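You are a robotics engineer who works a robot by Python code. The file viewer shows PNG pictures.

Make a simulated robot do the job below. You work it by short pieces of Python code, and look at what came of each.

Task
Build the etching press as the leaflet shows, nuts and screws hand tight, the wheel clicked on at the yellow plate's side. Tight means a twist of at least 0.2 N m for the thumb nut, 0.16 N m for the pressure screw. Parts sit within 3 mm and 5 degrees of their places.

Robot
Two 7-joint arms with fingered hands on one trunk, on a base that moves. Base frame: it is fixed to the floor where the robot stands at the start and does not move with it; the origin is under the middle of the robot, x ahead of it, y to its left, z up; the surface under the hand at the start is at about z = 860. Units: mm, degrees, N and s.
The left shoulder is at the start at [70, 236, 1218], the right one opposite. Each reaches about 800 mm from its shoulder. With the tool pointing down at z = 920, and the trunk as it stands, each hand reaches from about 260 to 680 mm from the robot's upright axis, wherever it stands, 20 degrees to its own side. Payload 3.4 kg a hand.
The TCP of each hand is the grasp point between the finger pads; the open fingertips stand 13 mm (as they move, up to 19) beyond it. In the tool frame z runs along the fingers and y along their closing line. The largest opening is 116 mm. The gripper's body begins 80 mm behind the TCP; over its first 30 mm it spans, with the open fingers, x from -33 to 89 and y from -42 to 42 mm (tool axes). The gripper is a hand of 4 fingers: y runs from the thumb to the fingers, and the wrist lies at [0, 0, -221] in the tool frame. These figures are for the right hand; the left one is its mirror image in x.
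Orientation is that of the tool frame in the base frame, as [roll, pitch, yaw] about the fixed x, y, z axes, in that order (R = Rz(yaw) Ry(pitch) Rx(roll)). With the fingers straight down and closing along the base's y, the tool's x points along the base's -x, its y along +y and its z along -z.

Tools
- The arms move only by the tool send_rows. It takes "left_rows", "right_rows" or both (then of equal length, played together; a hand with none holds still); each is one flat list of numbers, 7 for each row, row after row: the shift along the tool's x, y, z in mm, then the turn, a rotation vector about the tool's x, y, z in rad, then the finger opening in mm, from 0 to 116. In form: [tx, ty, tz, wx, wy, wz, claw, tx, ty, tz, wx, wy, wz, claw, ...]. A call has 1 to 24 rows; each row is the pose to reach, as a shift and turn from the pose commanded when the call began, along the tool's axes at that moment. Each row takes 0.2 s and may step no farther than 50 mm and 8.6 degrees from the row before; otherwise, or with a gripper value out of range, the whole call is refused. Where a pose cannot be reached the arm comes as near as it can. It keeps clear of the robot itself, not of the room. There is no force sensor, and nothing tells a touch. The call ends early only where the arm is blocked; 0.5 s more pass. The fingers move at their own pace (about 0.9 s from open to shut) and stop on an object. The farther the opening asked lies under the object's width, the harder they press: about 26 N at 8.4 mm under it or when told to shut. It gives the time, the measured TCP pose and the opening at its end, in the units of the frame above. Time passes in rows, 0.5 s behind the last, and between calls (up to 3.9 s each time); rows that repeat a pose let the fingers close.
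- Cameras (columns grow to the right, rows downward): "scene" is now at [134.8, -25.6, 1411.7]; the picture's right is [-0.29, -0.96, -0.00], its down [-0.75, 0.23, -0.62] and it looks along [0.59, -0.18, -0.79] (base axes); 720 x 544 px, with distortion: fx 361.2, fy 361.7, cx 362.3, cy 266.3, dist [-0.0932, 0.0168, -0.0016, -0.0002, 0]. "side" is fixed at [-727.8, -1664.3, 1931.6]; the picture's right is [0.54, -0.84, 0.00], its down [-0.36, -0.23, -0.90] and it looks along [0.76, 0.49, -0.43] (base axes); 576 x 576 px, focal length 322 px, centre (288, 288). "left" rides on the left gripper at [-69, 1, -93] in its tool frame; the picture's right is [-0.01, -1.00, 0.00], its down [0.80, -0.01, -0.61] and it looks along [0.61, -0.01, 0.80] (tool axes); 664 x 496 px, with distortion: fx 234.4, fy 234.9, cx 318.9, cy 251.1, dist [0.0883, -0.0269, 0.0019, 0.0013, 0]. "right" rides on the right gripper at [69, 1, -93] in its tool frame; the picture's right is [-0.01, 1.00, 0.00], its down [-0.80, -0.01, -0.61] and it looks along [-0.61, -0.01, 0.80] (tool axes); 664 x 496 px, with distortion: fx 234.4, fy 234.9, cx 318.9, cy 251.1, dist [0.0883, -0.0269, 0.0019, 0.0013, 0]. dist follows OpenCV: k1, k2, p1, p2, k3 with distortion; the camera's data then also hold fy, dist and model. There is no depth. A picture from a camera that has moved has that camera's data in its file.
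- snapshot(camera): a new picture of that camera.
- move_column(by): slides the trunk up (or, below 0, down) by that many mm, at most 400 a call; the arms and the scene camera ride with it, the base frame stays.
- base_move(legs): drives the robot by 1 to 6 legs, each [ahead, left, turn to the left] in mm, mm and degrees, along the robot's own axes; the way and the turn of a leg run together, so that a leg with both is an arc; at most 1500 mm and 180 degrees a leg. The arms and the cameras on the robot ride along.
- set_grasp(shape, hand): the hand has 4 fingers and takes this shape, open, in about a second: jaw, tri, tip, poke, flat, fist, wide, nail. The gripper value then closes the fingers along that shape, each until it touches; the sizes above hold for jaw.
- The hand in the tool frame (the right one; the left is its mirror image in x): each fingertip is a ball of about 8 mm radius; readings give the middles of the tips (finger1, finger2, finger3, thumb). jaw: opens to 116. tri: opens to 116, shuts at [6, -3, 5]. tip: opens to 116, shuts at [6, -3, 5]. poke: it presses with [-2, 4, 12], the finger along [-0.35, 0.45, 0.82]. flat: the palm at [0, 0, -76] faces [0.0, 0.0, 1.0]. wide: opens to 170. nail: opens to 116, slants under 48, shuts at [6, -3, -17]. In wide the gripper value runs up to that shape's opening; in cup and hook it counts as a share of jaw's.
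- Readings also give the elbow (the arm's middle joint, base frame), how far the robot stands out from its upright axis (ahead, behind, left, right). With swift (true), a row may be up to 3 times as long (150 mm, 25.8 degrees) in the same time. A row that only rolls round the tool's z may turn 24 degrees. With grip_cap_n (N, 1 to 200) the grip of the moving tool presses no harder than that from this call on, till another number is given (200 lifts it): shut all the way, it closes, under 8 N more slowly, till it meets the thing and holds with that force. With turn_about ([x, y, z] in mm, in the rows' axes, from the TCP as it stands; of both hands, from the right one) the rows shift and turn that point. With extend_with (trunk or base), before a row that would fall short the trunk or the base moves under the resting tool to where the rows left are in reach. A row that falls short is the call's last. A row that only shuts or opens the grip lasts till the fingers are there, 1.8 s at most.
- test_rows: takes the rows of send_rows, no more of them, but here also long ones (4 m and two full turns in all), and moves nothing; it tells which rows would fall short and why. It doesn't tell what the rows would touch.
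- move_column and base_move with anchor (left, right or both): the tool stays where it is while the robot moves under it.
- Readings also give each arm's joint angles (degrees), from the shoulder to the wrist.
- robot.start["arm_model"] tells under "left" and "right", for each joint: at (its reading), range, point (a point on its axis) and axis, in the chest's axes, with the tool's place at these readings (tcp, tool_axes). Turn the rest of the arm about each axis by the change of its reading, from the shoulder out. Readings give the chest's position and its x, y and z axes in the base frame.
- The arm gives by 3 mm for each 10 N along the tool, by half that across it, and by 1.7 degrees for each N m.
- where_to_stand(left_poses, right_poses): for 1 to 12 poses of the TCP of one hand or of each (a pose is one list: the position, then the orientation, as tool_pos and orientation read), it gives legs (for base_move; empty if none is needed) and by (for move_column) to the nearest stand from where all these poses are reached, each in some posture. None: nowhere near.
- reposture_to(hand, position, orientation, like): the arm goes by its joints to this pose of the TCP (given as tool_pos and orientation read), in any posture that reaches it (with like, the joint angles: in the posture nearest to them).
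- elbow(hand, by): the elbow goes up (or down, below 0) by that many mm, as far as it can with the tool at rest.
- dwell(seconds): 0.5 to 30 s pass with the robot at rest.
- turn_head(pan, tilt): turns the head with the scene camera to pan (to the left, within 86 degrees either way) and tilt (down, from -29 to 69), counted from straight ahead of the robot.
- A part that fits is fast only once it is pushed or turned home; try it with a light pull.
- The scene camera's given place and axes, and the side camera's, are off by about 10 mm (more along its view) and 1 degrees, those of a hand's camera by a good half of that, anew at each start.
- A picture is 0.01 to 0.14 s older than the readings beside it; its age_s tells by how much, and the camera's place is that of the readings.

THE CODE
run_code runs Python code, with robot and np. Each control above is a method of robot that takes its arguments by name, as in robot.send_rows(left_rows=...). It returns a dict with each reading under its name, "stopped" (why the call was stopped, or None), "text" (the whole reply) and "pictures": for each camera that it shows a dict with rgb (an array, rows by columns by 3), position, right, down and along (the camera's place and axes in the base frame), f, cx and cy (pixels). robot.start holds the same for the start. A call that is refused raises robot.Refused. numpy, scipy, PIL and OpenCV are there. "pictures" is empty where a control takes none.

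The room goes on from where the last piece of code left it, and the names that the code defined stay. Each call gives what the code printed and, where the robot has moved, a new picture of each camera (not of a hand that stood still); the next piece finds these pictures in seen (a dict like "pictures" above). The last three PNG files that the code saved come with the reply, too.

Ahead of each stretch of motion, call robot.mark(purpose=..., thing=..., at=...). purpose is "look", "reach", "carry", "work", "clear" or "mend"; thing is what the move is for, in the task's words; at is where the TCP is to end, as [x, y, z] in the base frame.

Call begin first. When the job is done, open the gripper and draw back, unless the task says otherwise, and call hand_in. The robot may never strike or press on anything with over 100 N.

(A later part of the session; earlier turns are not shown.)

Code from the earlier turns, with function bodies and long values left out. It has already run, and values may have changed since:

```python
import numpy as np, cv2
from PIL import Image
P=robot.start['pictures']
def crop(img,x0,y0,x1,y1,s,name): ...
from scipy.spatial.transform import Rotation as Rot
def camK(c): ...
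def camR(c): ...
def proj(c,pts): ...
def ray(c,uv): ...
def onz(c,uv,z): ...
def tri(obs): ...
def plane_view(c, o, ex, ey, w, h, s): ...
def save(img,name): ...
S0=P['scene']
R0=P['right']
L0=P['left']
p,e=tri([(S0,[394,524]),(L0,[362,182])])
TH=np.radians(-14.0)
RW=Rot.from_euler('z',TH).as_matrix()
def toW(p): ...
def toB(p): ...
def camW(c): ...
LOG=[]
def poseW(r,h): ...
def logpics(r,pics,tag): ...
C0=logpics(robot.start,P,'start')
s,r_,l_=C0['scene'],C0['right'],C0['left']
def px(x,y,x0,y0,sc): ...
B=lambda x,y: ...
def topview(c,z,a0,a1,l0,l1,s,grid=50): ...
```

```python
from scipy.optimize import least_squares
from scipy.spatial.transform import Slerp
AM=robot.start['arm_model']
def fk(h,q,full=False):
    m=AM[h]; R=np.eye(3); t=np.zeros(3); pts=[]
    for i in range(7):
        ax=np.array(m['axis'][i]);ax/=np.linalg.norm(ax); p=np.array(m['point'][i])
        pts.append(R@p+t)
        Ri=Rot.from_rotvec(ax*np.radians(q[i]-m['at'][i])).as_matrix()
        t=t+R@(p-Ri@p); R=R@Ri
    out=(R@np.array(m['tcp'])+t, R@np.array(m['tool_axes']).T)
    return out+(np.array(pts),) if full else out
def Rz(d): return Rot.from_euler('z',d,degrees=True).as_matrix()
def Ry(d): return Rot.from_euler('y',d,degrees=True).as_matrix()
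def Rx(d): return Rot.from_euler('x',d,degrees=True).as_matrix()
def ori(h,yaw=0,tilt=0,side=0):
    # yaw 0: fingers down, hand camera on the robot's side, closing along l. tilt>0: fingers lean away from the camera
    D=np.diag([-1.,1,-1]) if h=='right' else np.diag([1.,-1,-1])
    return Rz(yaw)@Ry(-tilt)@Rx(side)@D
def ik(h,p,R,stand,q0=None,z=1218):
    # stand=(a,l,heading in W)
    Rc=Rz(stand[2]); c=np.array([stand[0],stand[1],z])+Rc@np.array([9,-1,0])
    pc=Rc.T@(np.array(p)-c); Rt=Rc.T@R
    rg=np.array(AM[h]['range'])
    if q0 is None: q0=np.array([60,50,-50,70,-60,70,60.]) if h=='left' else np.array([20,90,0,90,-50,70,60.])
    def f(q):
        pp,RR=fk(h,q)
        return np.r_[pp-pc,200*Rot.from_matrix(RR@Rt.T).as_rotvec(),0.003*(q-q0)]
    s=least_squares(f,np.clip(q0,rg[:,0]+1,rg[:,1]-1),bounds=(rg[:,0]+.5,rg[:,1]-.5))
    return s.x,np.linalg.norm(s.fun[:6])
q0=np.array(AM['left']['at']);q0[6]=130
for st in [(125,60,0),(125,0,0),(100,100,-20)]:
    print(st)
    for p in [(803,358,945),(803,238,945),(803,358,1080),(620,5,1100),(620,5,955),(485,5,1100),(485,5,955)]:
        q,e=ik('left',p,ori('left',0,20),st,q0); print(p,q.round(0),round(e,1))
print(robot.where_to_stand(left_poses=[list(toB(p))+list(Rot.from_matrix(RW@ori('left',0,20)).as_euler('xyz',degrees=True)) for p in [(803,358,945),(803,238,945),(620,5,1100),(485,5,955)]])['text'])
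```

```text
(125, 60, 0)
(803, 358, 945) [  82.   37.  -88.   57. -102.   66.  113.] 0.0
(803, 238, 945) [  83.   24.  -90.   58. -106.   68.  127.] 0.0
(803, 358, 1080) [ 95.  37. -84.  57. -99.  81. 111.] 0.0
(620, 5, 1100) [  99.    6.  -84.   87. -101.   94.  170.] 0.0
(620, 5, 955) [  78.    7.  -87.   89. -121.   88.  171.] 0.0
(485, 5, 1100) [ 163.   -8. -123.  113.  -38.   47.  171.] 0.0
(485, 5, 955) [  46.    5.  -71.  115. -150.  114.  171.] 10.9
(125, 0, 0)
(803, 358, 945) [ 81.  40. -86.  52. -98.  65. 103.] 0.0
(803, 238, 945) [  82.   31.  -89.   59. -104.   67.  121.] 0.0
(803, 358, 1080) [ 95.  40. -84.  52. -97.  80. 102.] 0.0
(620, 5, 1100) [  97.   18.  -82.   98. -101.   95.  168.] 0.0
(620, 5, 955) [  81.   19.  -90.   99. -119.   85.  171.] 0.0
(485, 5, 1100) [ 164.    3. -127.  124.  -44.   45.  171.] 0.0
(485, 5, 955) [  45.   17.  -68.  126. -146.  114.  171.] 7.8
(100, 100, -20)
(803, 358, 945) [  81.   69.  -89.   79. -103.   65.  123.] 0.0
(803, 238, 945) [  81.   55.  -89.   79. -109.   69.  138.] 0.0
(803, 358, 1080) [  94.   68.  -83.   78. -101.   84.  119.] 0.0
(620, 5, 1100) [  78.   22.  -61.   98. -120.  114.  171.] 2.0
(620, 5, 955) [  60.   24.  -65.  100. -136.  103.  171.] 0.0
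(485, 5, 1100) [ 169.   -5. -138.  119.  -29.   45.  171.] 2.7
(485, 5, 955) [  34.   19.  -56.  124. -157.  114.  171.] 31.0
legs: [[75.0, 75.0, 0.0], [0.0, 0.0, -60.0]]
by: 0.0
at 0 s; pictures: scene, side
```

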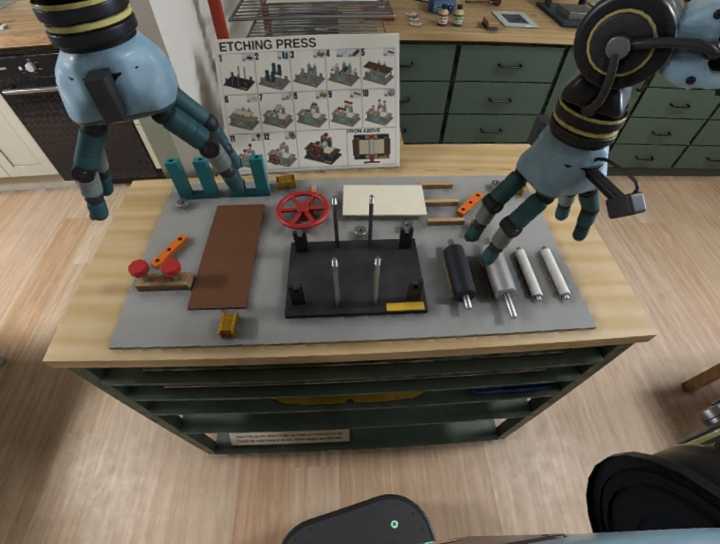

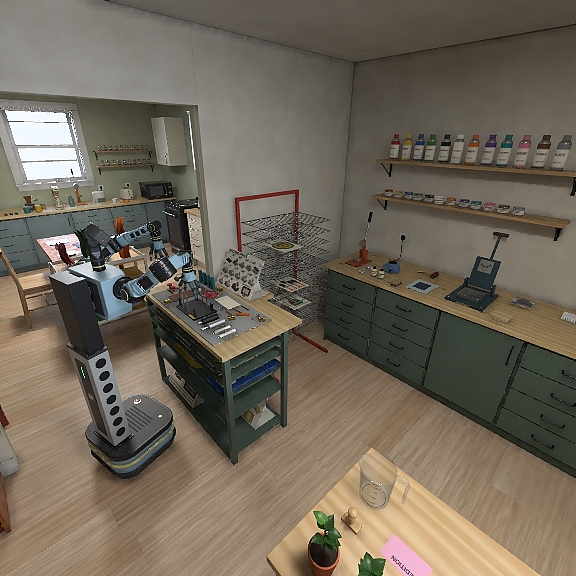

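```python
print(onz(s,[[212,455],[503,440]],0))
LAST=robot.start
CMD={}
def sync(r,hands=('left','right')):
    for h in hands:
        p,R=poseW(r,h); CMD[h]=[p,R,CMD[h][2] if h in CMD else 116.]
sync(LAST)
def stand(r=None):
    r=r or LAST; x,y,hd=r['robot x, y, heading']; p=toW([x,y,0]); return np.array([p[0],p[1],hd-np.degrees(TH)])
def show(r=None,hands=('left','right')):
    r=r or LAST
    for h in hands:
        p,R=poseW(r,h)
        e=Rot.from_matrix(R@CMD[h][1].T).as_rotvec(degrees=True)
        print(h,'pos',p.round(1),'z',R[:,2].round(3),'y',R[:,1].round(3),'gap',r[h+'_finger_gap'],'| vs cmd',(p-CMD[h][0]).round(1),e.round(2),'q',np.round(r[h+'_joint angles']).astype(int).tolist())
    print('t',r['time_s'],'stand',stand(r).round(1),'chest z',r['chest position'][2],'stopped',r['stopped'])
def drive(a,l,hd,**kw):
    global LAST
    st=stand(); d=Rz(-(st[2]+hd)/2)[:2,:2]@np.array([a-st[0],l-st[1]]); t=hd-st[2]
    k=np.sinc(np.radians(t)/2/np.pi)
    LAST=robot.base_move(legs=[[float(d[0]/k),float(d[1]/k),float(t)]],**kw); sync(LAST); return LAST
def snap(tag,cams=('scene','left','right')):
    global LAST
    out={}
    for k in cams:
        r=robot.snapshot(camera=k)
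        rr=r if 'left_tool_pos' in r else LAST
        out.update(logpics(rr,{k:r['pictures'][k]},tag))
    return out
robot.mark(purpose='reach',thing='side frame',at=list(toB([555,215,1197])))
r=drive(115,30,0)
print(r['text']); show()
r=robot.snapshot(camera='scene'); print(r['text'], r.keys())
```

```text
[[ 402.41  542.14    0.  ]
 [ 404.28 -527.54    0.  ]]
time_s: 2.1
left_tool_pos: [596.9, -32.2, 1197.0]
left_orientation: [179.9, -0.1, 166.3]
left_finger_gap: 116.0
left_shape: jaw
left_fingertips: [[-18.3, 65.9, 5.3], [18.8, 66.3, 4.8], [19.2, -66.6, 5.0], [-18.9, -65.9, 4.5]]
left_joint angles: [105.7, 23.3, -74.6, 83.3, -77.2, 112.7, -25.4]
left_elbow: [513.0, 235.3, 1296.5]
right_tool_pos: [407.9, -377.3, 1112.1]
right_orientation: [180.0, 0.0, 166.2]
right_finger_gap: 115.8
right_shape: jaw
right_fingertips: [[19.1, 66.1, 4.7], [-19.1, 65.8, 4.6], [-19.5, -66.2, 5.2], [18.4, -66.0, 5.5]]
right_joint angles: [-2.6, 124.2, 13.7, 124.1, -55.9, 79.0, 125.8]
right_elbow: [118.1, -468.2, 1373.7]
trunk travel left (down, up): [-725.0, 215.0]
robot x, y, heading: [124.6, 5.1, -13.7]
stands out: [562.0, 263.0, 389.0, 537.0]
chest position: [127.7, 0.1, 1218.2]
chest axes: [[0.9711, -0.2388, -0.0017], [0.2388, 0.9711, 0.0008], [0.0015, -0.0012, 1.0]]
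head pan, tilt: [-16.8, 51.6]
left pos [ 587.   113.2 1197. ] z [-0.  0. -1.] y [-0.01  1.    0.  ] gap 116.0 | vs cmd [0. 0. 0.] [0. 0. 0.] q [106, 23, -75, 83, -77, 113, -25]
right pos [ 487.1 -267.4 1112.1] z [-0.  0. -1.] y [-0.  1.  0.] gap 115.8 | vs cmd [0. 0. 0.] [0. 0. 0.] q [-3, 124, 14, 124, -56, 79, 126]
t 2.1 stand [119.7  35.1   0.3] chest z 1218.2 stopped None
taken dict_keys(['stopped', 'text', 'taken', 'pictures'])
at 2 s; pictures: scene, right, left, side
```

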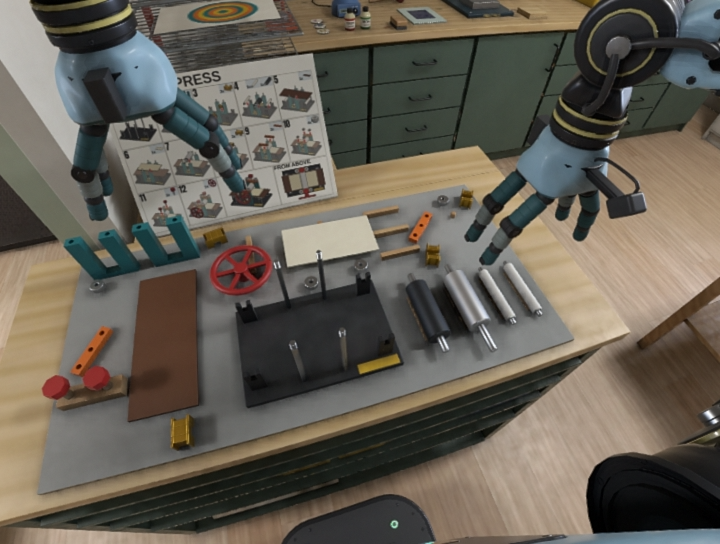

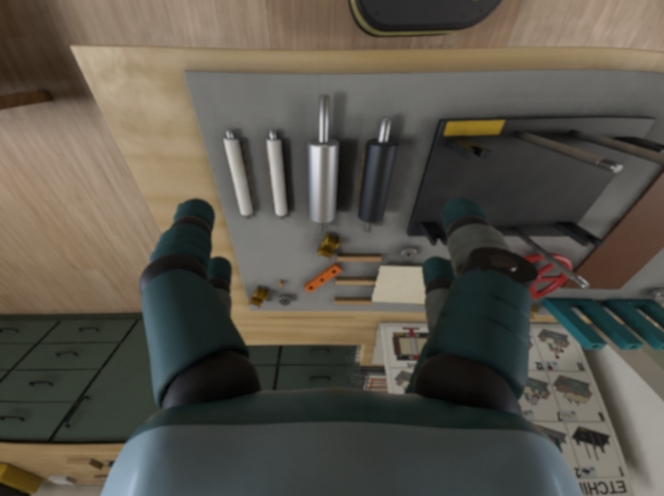

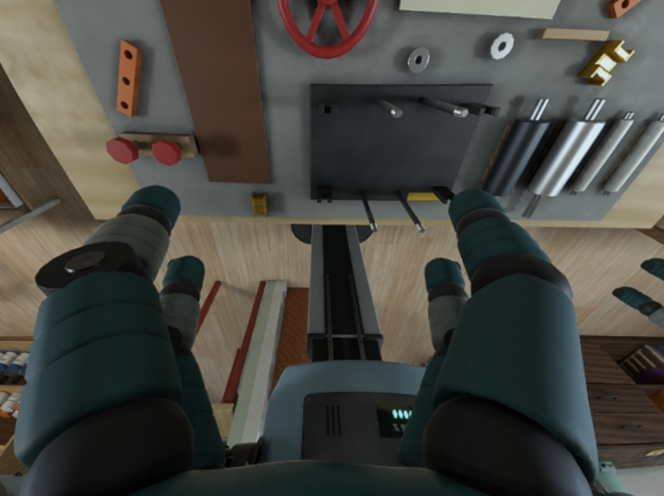

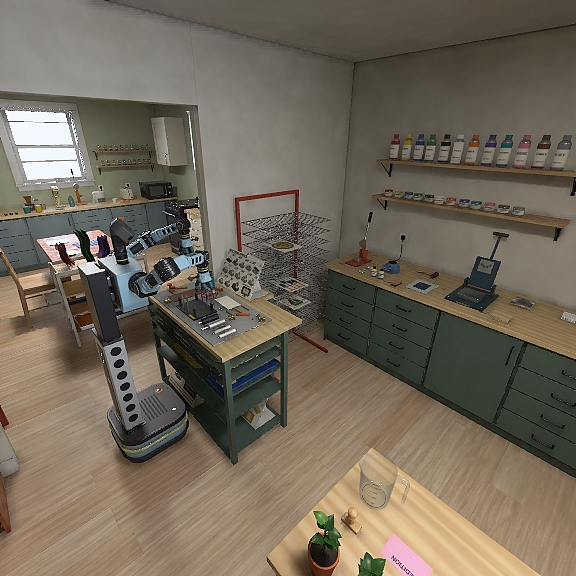

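```python
C1=logpics(LAST,seen,'stand1')
s1,r1,l1=C1['scene'],C1['right'],C1['left']
crop(s1['rgb'],360,170,560,360,7,'a.png')
crop(l1['rgb'],380,0,664,240,5,'b.png')
crop(s1['rgb'],110,45,350,240,6,'c.png')
```

```text
at 2 s; pictures: a.png, b.png, c.png
```

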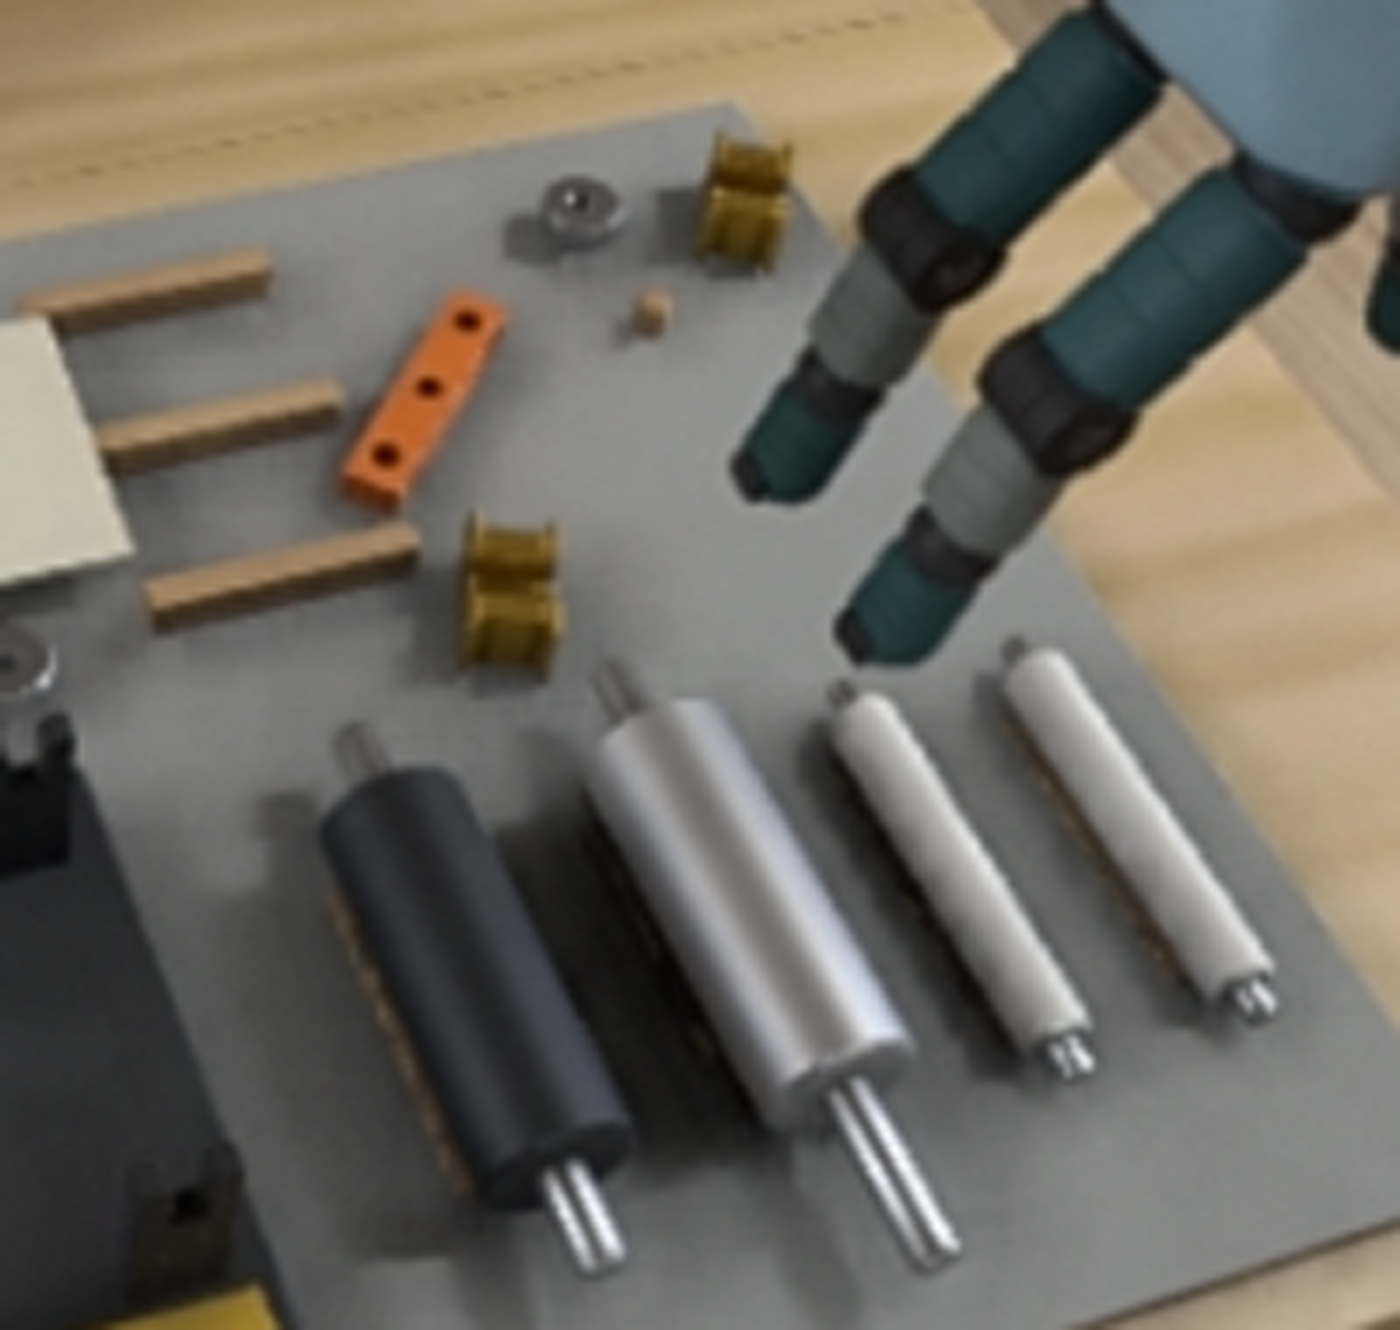

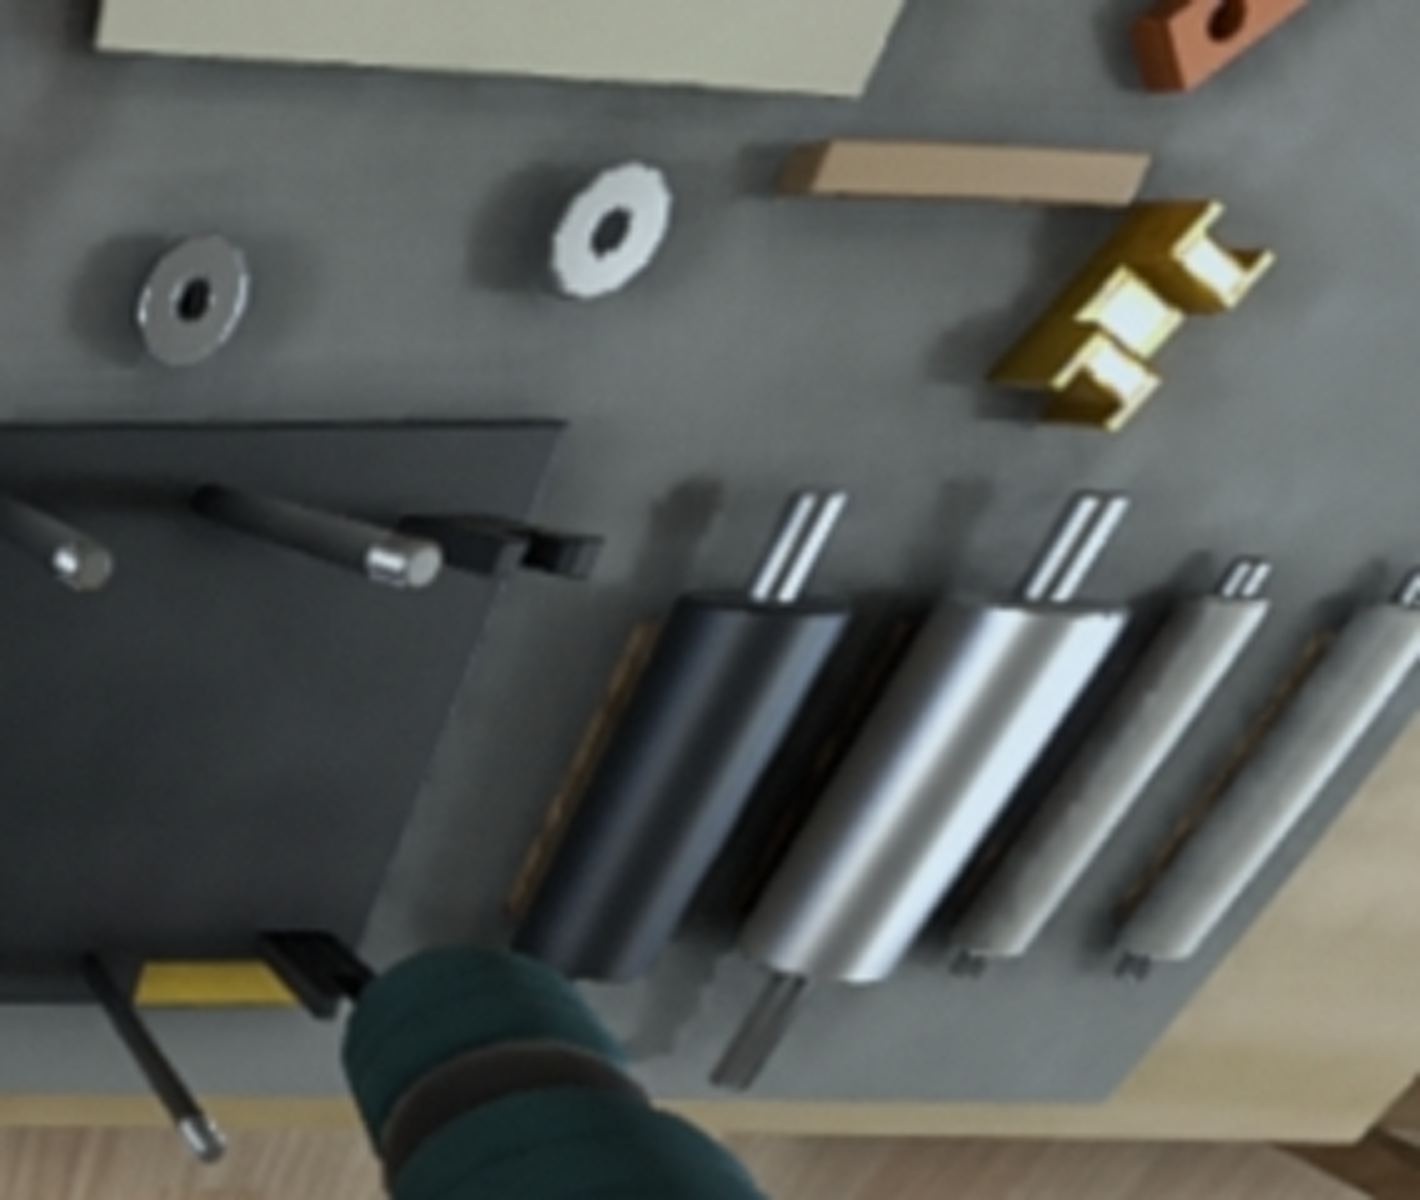

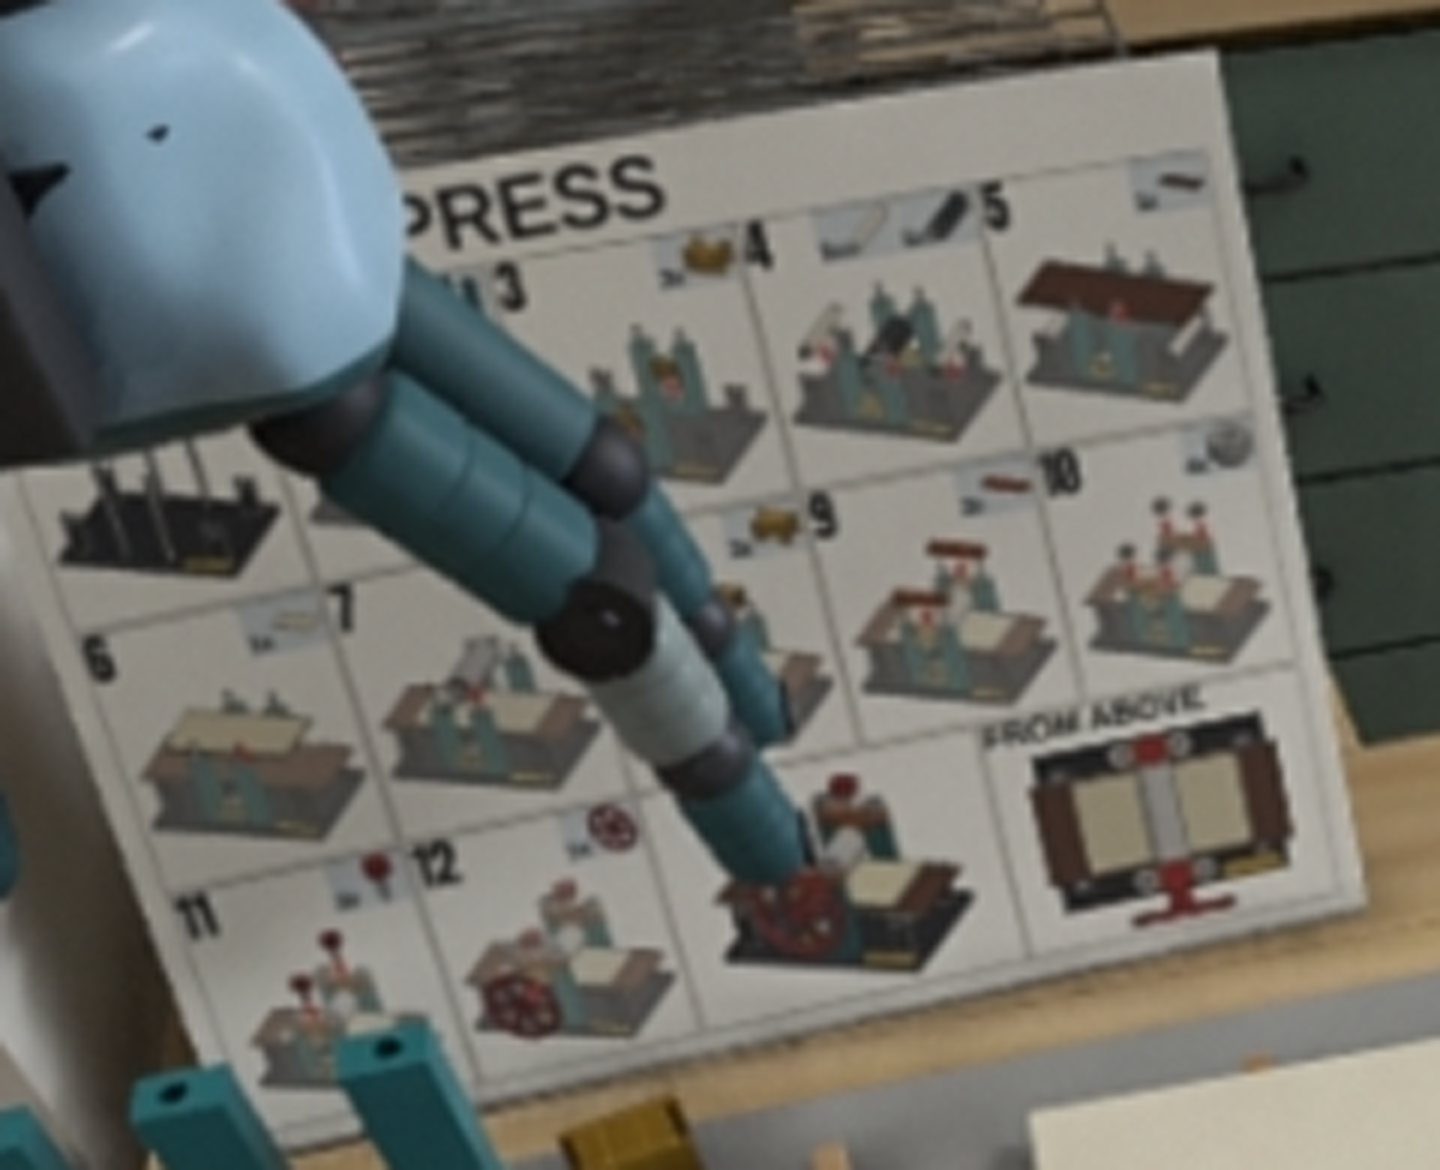

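```python
def plan(h,wps,v=42.,w=7.5,smooth=2.0):
    # wps: list of (p,R,g[,v]) in W; None keeps the last. Returns fine path and its length in rows
    p,R,g=CMD[h]; P=[np.array(p,float)];Rs=[R];G=[g];T=[0.]
    for wp in wps:
        p=P[-1] if wp[0] is None else np.array(wp[0],float); R=Rs[-1] if wp[1] is None else wp[1]; g=G[-1] if wp[2] is None else wp[2]
        vv=wp[3] if len(wp)>3 else v
        rv=Rot.from_matrix(Rs[-1].T@R).as_rotvec(degrees=True); ang=np.linalg.norm(rv)
        ww=w*2.4 if (ang>0 and np.hypot(rv[0],rv[1])<1e-3 and np.linalg.norm(p-P[-1])<1e-6) else w
        T.append(T[-1]+max(np.linalg.norm(p-P[-1])/vv,ang/ww,abs(g-G[-1])/25,1e-3)); P.append(p);Rs.append(R);G.append(g)
    T=np.array(T);P=np.array(P); sl=Slerp(T,Rot.from_matrix(np.array(Rs))); tot=T[-1]+smooth
    def at(t):
        ts=np.clip(t-np.linspace(0,smooth,21),0,T[-1])
        return (np.array([np.interp(ts,T,P[:,i]).mean() for i in range(3)]), sl(ts).mean().as_matrix(), float(np.interp(ts,T,G).mean()))
    return at,tot
def rel(h,poses):
    p0,R0,_=CMD[h]; out=[]
    for p,R,g in poses:
        out+=list(R0.T@(p-p0))+list(Rot.from_matrix(R0.T@R).as_rotvec())+[float(np.clip(g,0,170))]
    return [float(x) for x in out]
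def play(poses,test=False,**kw):
    global LAST
    n=len(next(iter(poses.values())))
    if test:
        idx=np.unique(np.linspace(0,n-1,min(n,24)).round().astype(int))
        r=robot.test_rows(**{h+'_rows':rel(h,[ps[i] for i in idx]) for h,ps in poses.items()}); print(r['text']); return r
    k=int(np.ceil(n/24)); m=int(np.ceil(n/k))
    for i in range(0,n,m):
        r=robot.send_rows(**{h+'_rows':rel(h,ps[i:i+m]) for h,ps in poses.items()},**kw); LAST=r
        for h,ps in poses.items(): CMD[h]=list(ps[i:i+m][-1])
        if r['stopped']:
            print('STOPPED',r['stopped']); print(r['text']); sync(r,list(poses)); break
    return r
def go(left=None,right=None,test=False,v=42.,w=7.5,smooth=2.0,hold=0,**kw):
    pl={h:plan(h,wp,v,w,smooth) for h,wp in (('left',left),('right',right)) if wp}
    n=max(1,int(np.ceil(max(t for _,t in pl.values())-1e-6)))
    poses={h:[at(t*(i+1)/n) for i in range(n)]+[at(t)]*hold for h,(at,t) in pl.items()}
    return play(poses,test,**kw)
def grip(h,g,**kw):
    return play({h:[(CMD[h][0],CMD[h][1],g)]},**kw)
def shape(h,s):
    global LAST
    LAST=robot.set_grasp(shape=s,hand=h); CMD[h][2]=170. if s=='wide' else 116.; return LAST
def tips(h,r=None):
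    r=r or LAST; p,R=poseW(r,h); return p+np.array(r[h+'_fingertips'])@R.T
def mark(purpose,thing,p): robot.mark(purpose=purpose,thing=thing,at=[float(x) for x in toB(p)])
RF=ori('left',180,-20)
print(RF)
go(left=[([800,238,1010],RF,102)],test=True)
go(left=[([800,238,1010],RF,102),([803,238,945],RF,102),([803,238,1090],RF,102),([620,5,1100],RF,102),([620,5,955],RF,102)],test=True)
go(left=[([800,358,1010],RF,102),([803,358,945],RF,102),([803,358,1090],RF,102),([485,5,1100],RF,102),([485,5,955],RF,102)],test=True)
```

```text
[[-0.94  0.    0.34]
 [ 0.    1.   -0.  ]
 [-0.34  0.   -0.94]]
every row is in reach
left fingertips at the last pose, as now bent (base frame): [[869.0, 97.0, 1012.0], [835.0, 106.0, 999.0], [803.0, -22.0, 999.0], [837.0, -31.0, 1012.0]]
every row is in reach
left fingertips at the last pose, as now bent (base frame): [[638.0, -85.0, 957.0], [603.0, -76.0, 944.0], [571.0, -204.0, 944.0], [606.0, -213.0, 957.0]]
every row is in reach
left fingertips at the last pose, as now bent (base frame): [[507.0, -52.0, 957.0], [473.0, -43.0, 944.0], [440.0, -171.0, 944.0], [475.0, -180.0, 957.0]]
at 2 s; pictures: scene, side
```

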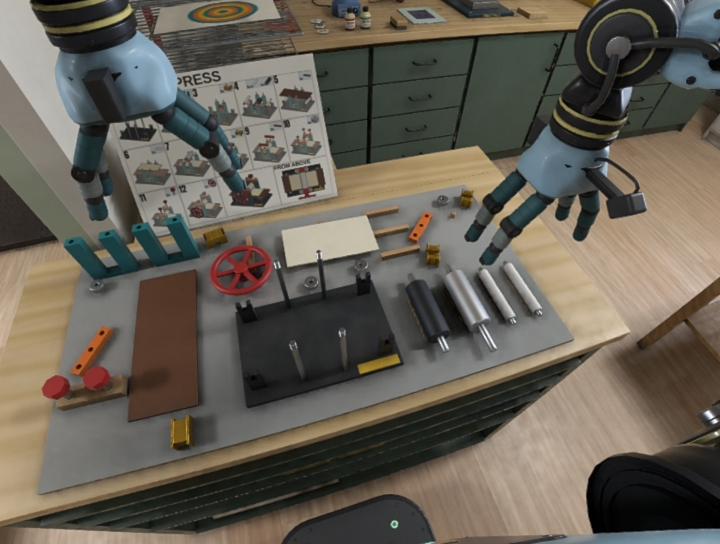

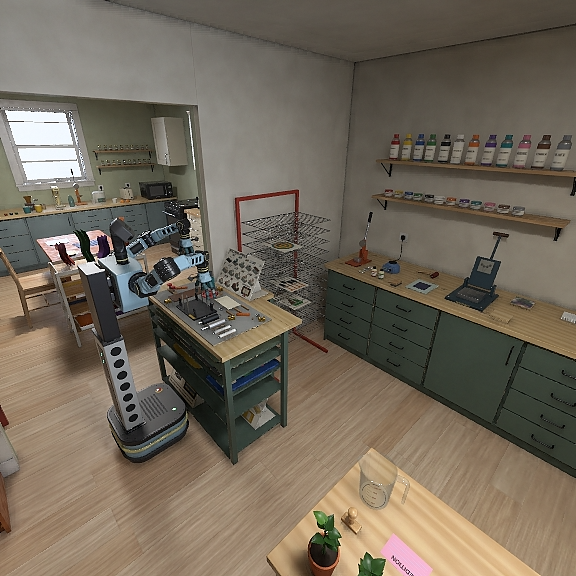

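```python
mark('reach','side frame',[795,238,1020])
r=shape('left','tip'); print(r['left_fingertips'])
r=go(left=[([770,230,1080],RF,104),([795,238,1020],RF,102)])
show(); print(r['left_fingertips'])
```

```text
[[-18.3, 65.9, 5.3], [18.8, 66.3, 4.8], [19.2, -66.6, 5.0], [-18.9, -65.9, 4.5]]
left pos [ 796.8  237.7 1020. ] z [ 0.34  0.   -0.94] y [-0.  1.  0.] gap 101.4 | vs cmd [ 1.8 -0.3 -0. ] [0.  0.  0.1] q [91, 28, -91, 60, -100, 74, -57]
right pos [ 488.  -267.5 1112.4] z [-0. -0. -1.] y [-0.  1.  0.] gap 115.8 | vs cmd [ 0.9 -0.1  0.3] [-0.   0.1 -0. ] q [-3, 124, 14, 124, -56, 79, 126]
t 6.2 stand [119.7  35.1   0.3] chest z 1219.0 stopped None
[[-19.2, 58.6, 5.0], [18.7, 58.9, 4.3], [17.9, -58.6, 5.5], [-18.7, -59.0, 4.0]]
at 6 s; pictures: scene, left, side
```

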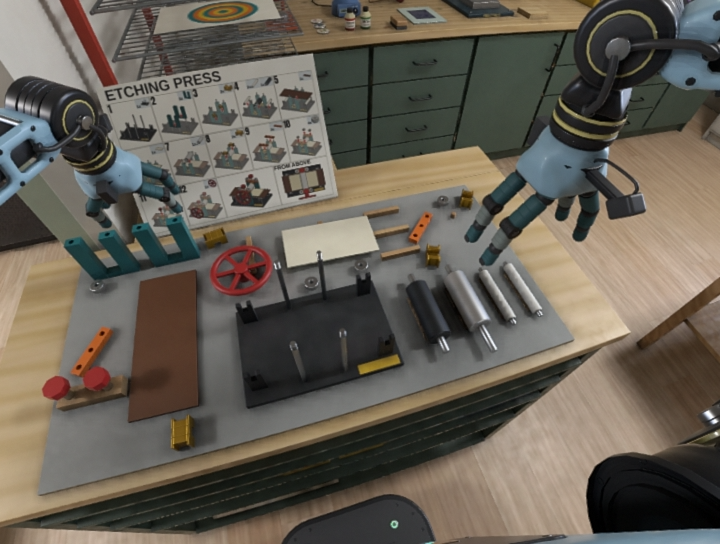

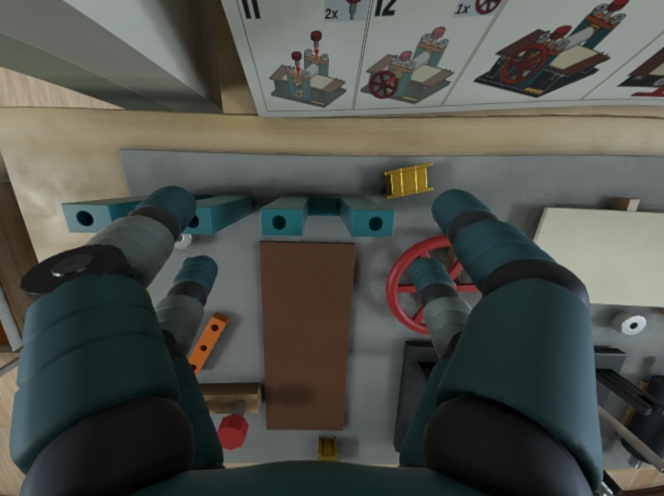

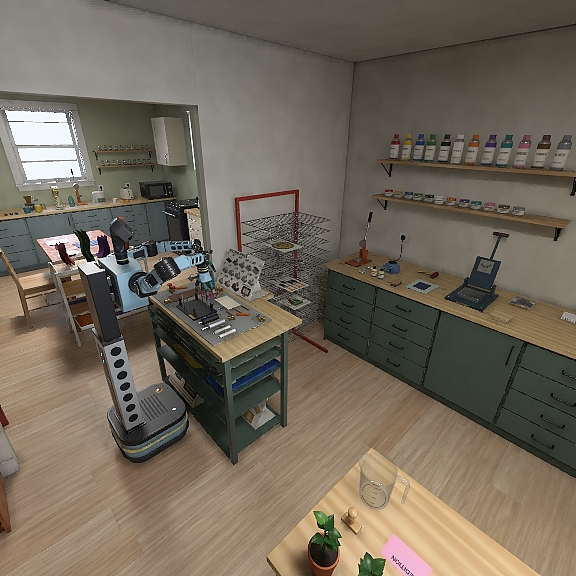

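```python
C2=logpics(LAST,seen,'overframe')
print([(c['id'],c['name'],c['tag']) for c in LOG])
src=r'''
PAR={};SIG={};PRI={}
def par(**kw):
    for k,v in kw.items():
        val,sg=(v if isinstance(v,tuple) else (v,1e3))
        PAR[k]=float(val);PRI[k]=float(val);SIG[k]=sg
def camC(c,X=None):
    X=X or PAR; n=c['name']; d=dict(c); R=camR(c)
    dl=np.array([X.get(f'{n}_{i}',0.)+X.get(f"p{c['id']}_{i}",0.) for i in range(6)])
    R2=Rot.from_rotvec(dl[3:],degrees=True).as_matrix().T@R
    d['position']=c['position']+dl[:3]@R; d['right'],d['down'],d['along']=R2
    return d
class Spy(dict):
    def __init__(s,d): super().__init__(d); s.used=set()
    def __getitem__(s,k): s.used.add(k); return super().__getitem__(k)
    def get(s,k,df=None):
        if k in s: s.used.add(k)
        return super().get(k,df)
OBS={}   # key -> dict(pic, fn, uv, n, idx, sg)
def addpt(pic,name,uv,sg=0.7,fn=None):
    f=fn or (lambda X,c,name=name:np.array([[X[name+'_a'],X[name+'_l'],X[name+'_z']]]))
    OBS[(pic,name)]=dict(pic=pic,fn=f,uv=np.atleast_2d(np.array(uv,float)),n=None,idx=None,sg=sg)
def res1(o,X):
    c=camC(LOG[o['pic']],X); p=o['fn'](X,c)
    if o['idx'] is not None: p=p[o['idx']]
    d=proj(c,p)-o['uv']
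    return (d.ravel() if o['n'] is None else (d*o['n']).sum(1))/o['sg']
def solve(free=None,keys=None,iters=8,verbose=True,cov=False):
    obs=[OBS[k] for k in (keys or OBS)]
    for o in obs:
        sp=Spy(PAR); res1(o,sp); o['used']=sp.used
    names=[k for k in PAR if any(k in o['used'] for o in obs) and (free is None or free(k))]
    obs=[o for o in obs if o['used']&set(names)]
    ix={k:i for i,k in enumerate(names)}
    for it in range(iters):
        H=np.diag([1/SIG[k]**2 for k in names]); g=np.array([(PAR[k]-PRI[k])/SIG[k]**2 for k in names])
        for o in obs:
            r=res1(o,PAR); us=[k for k in o['used'] if k in ix]; J=np.zeros((len(r),len(us)))
            for j,k in enumerate(us):
                PAR[k]+=1e-3; J[:,j]=(res1(o,PAR)-r)/1e-3; PAR[k]-=1e-3
            w=1/(1+(r/(2.0 if it>1 else 10.))**2)*o.get('w',1.)
            ii=[ix[k] for k in us]; H[np.ix_(ii,ii)]+=J.T@(J*w[:,None]); g[ii]+=J.T@(w*r)
        dx=-np.linalg.solve(H,g)
        for k,d in zip(names,dx): PAR[k]+=d
        if it>2 and np.abs(dx).max()<5e-3: break
    sd=np.sqrt(np.diag(np.linalg.inv(H))); SD.update(zip(names,sd))
    if verbose: print('rms px',np.sqrt(np.mean(np.concatenate([res1(o,PAR)*o['sg'] for o in obs])**2)).round(3),'n',len(names))
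SD={}
def pr(*pre):
    for p in pre: print(p,' '.join(f"{k[len(p):].lstrip('_')}={PAR[k]:.2f}({SD.get(k,0):.2f})" for k in PAR if k.startswith(p)))
def resid(th=0.):
    for k,o in OBS.items():
        r=res1(o,PAR)*o['sg']
        if np.abs(np.median(r) if o['n'] is not None else r).max()>th: print(k,len(r),(r if o['n'] is None else np.array([np.median(r),r.std()])).round(2))
def picpar(i,t=0.35,a=0.08):
    if f'p{i}_0' not in PAR: par(**{f'p{i}_{j}':(0,t if j<3 else a) for j in range(6)})
'''
exec(src)
for n,t,a in (('scene',8,1),('left',4,.6),('right',4,.6)):
    par(**{f'{n}_{j}':(0,t if j<3 else a) for j in range(6)})
l2=C2['left'];s2=C2['scene']
crop(l2['rgb'],40,130,460,300,3.4,'a.png')
crop(s2['rgb'],20,200,260,500,4.5,'b.png')
crop(l1['rgb'],80,0,400,240,4.4,'c.png')
```

```text
[(0, 'scene', 'start'), (1, 'right', 'start'), (2, 'left', 'start'), (3, 'side', 'start'), (4, 'scene', 'stand1'), (5, 'right', 'stand1'), (6, 'left', 'stand1'), (7, 'side', 'stand1'), (8, 'scene', 'overframe'), (9, 'right', 'overframe'), (10, 'left', 'overframe'), (11, 'side', 'overframe')]
at 6 s; pictures: a.png, b.png, c.png
```

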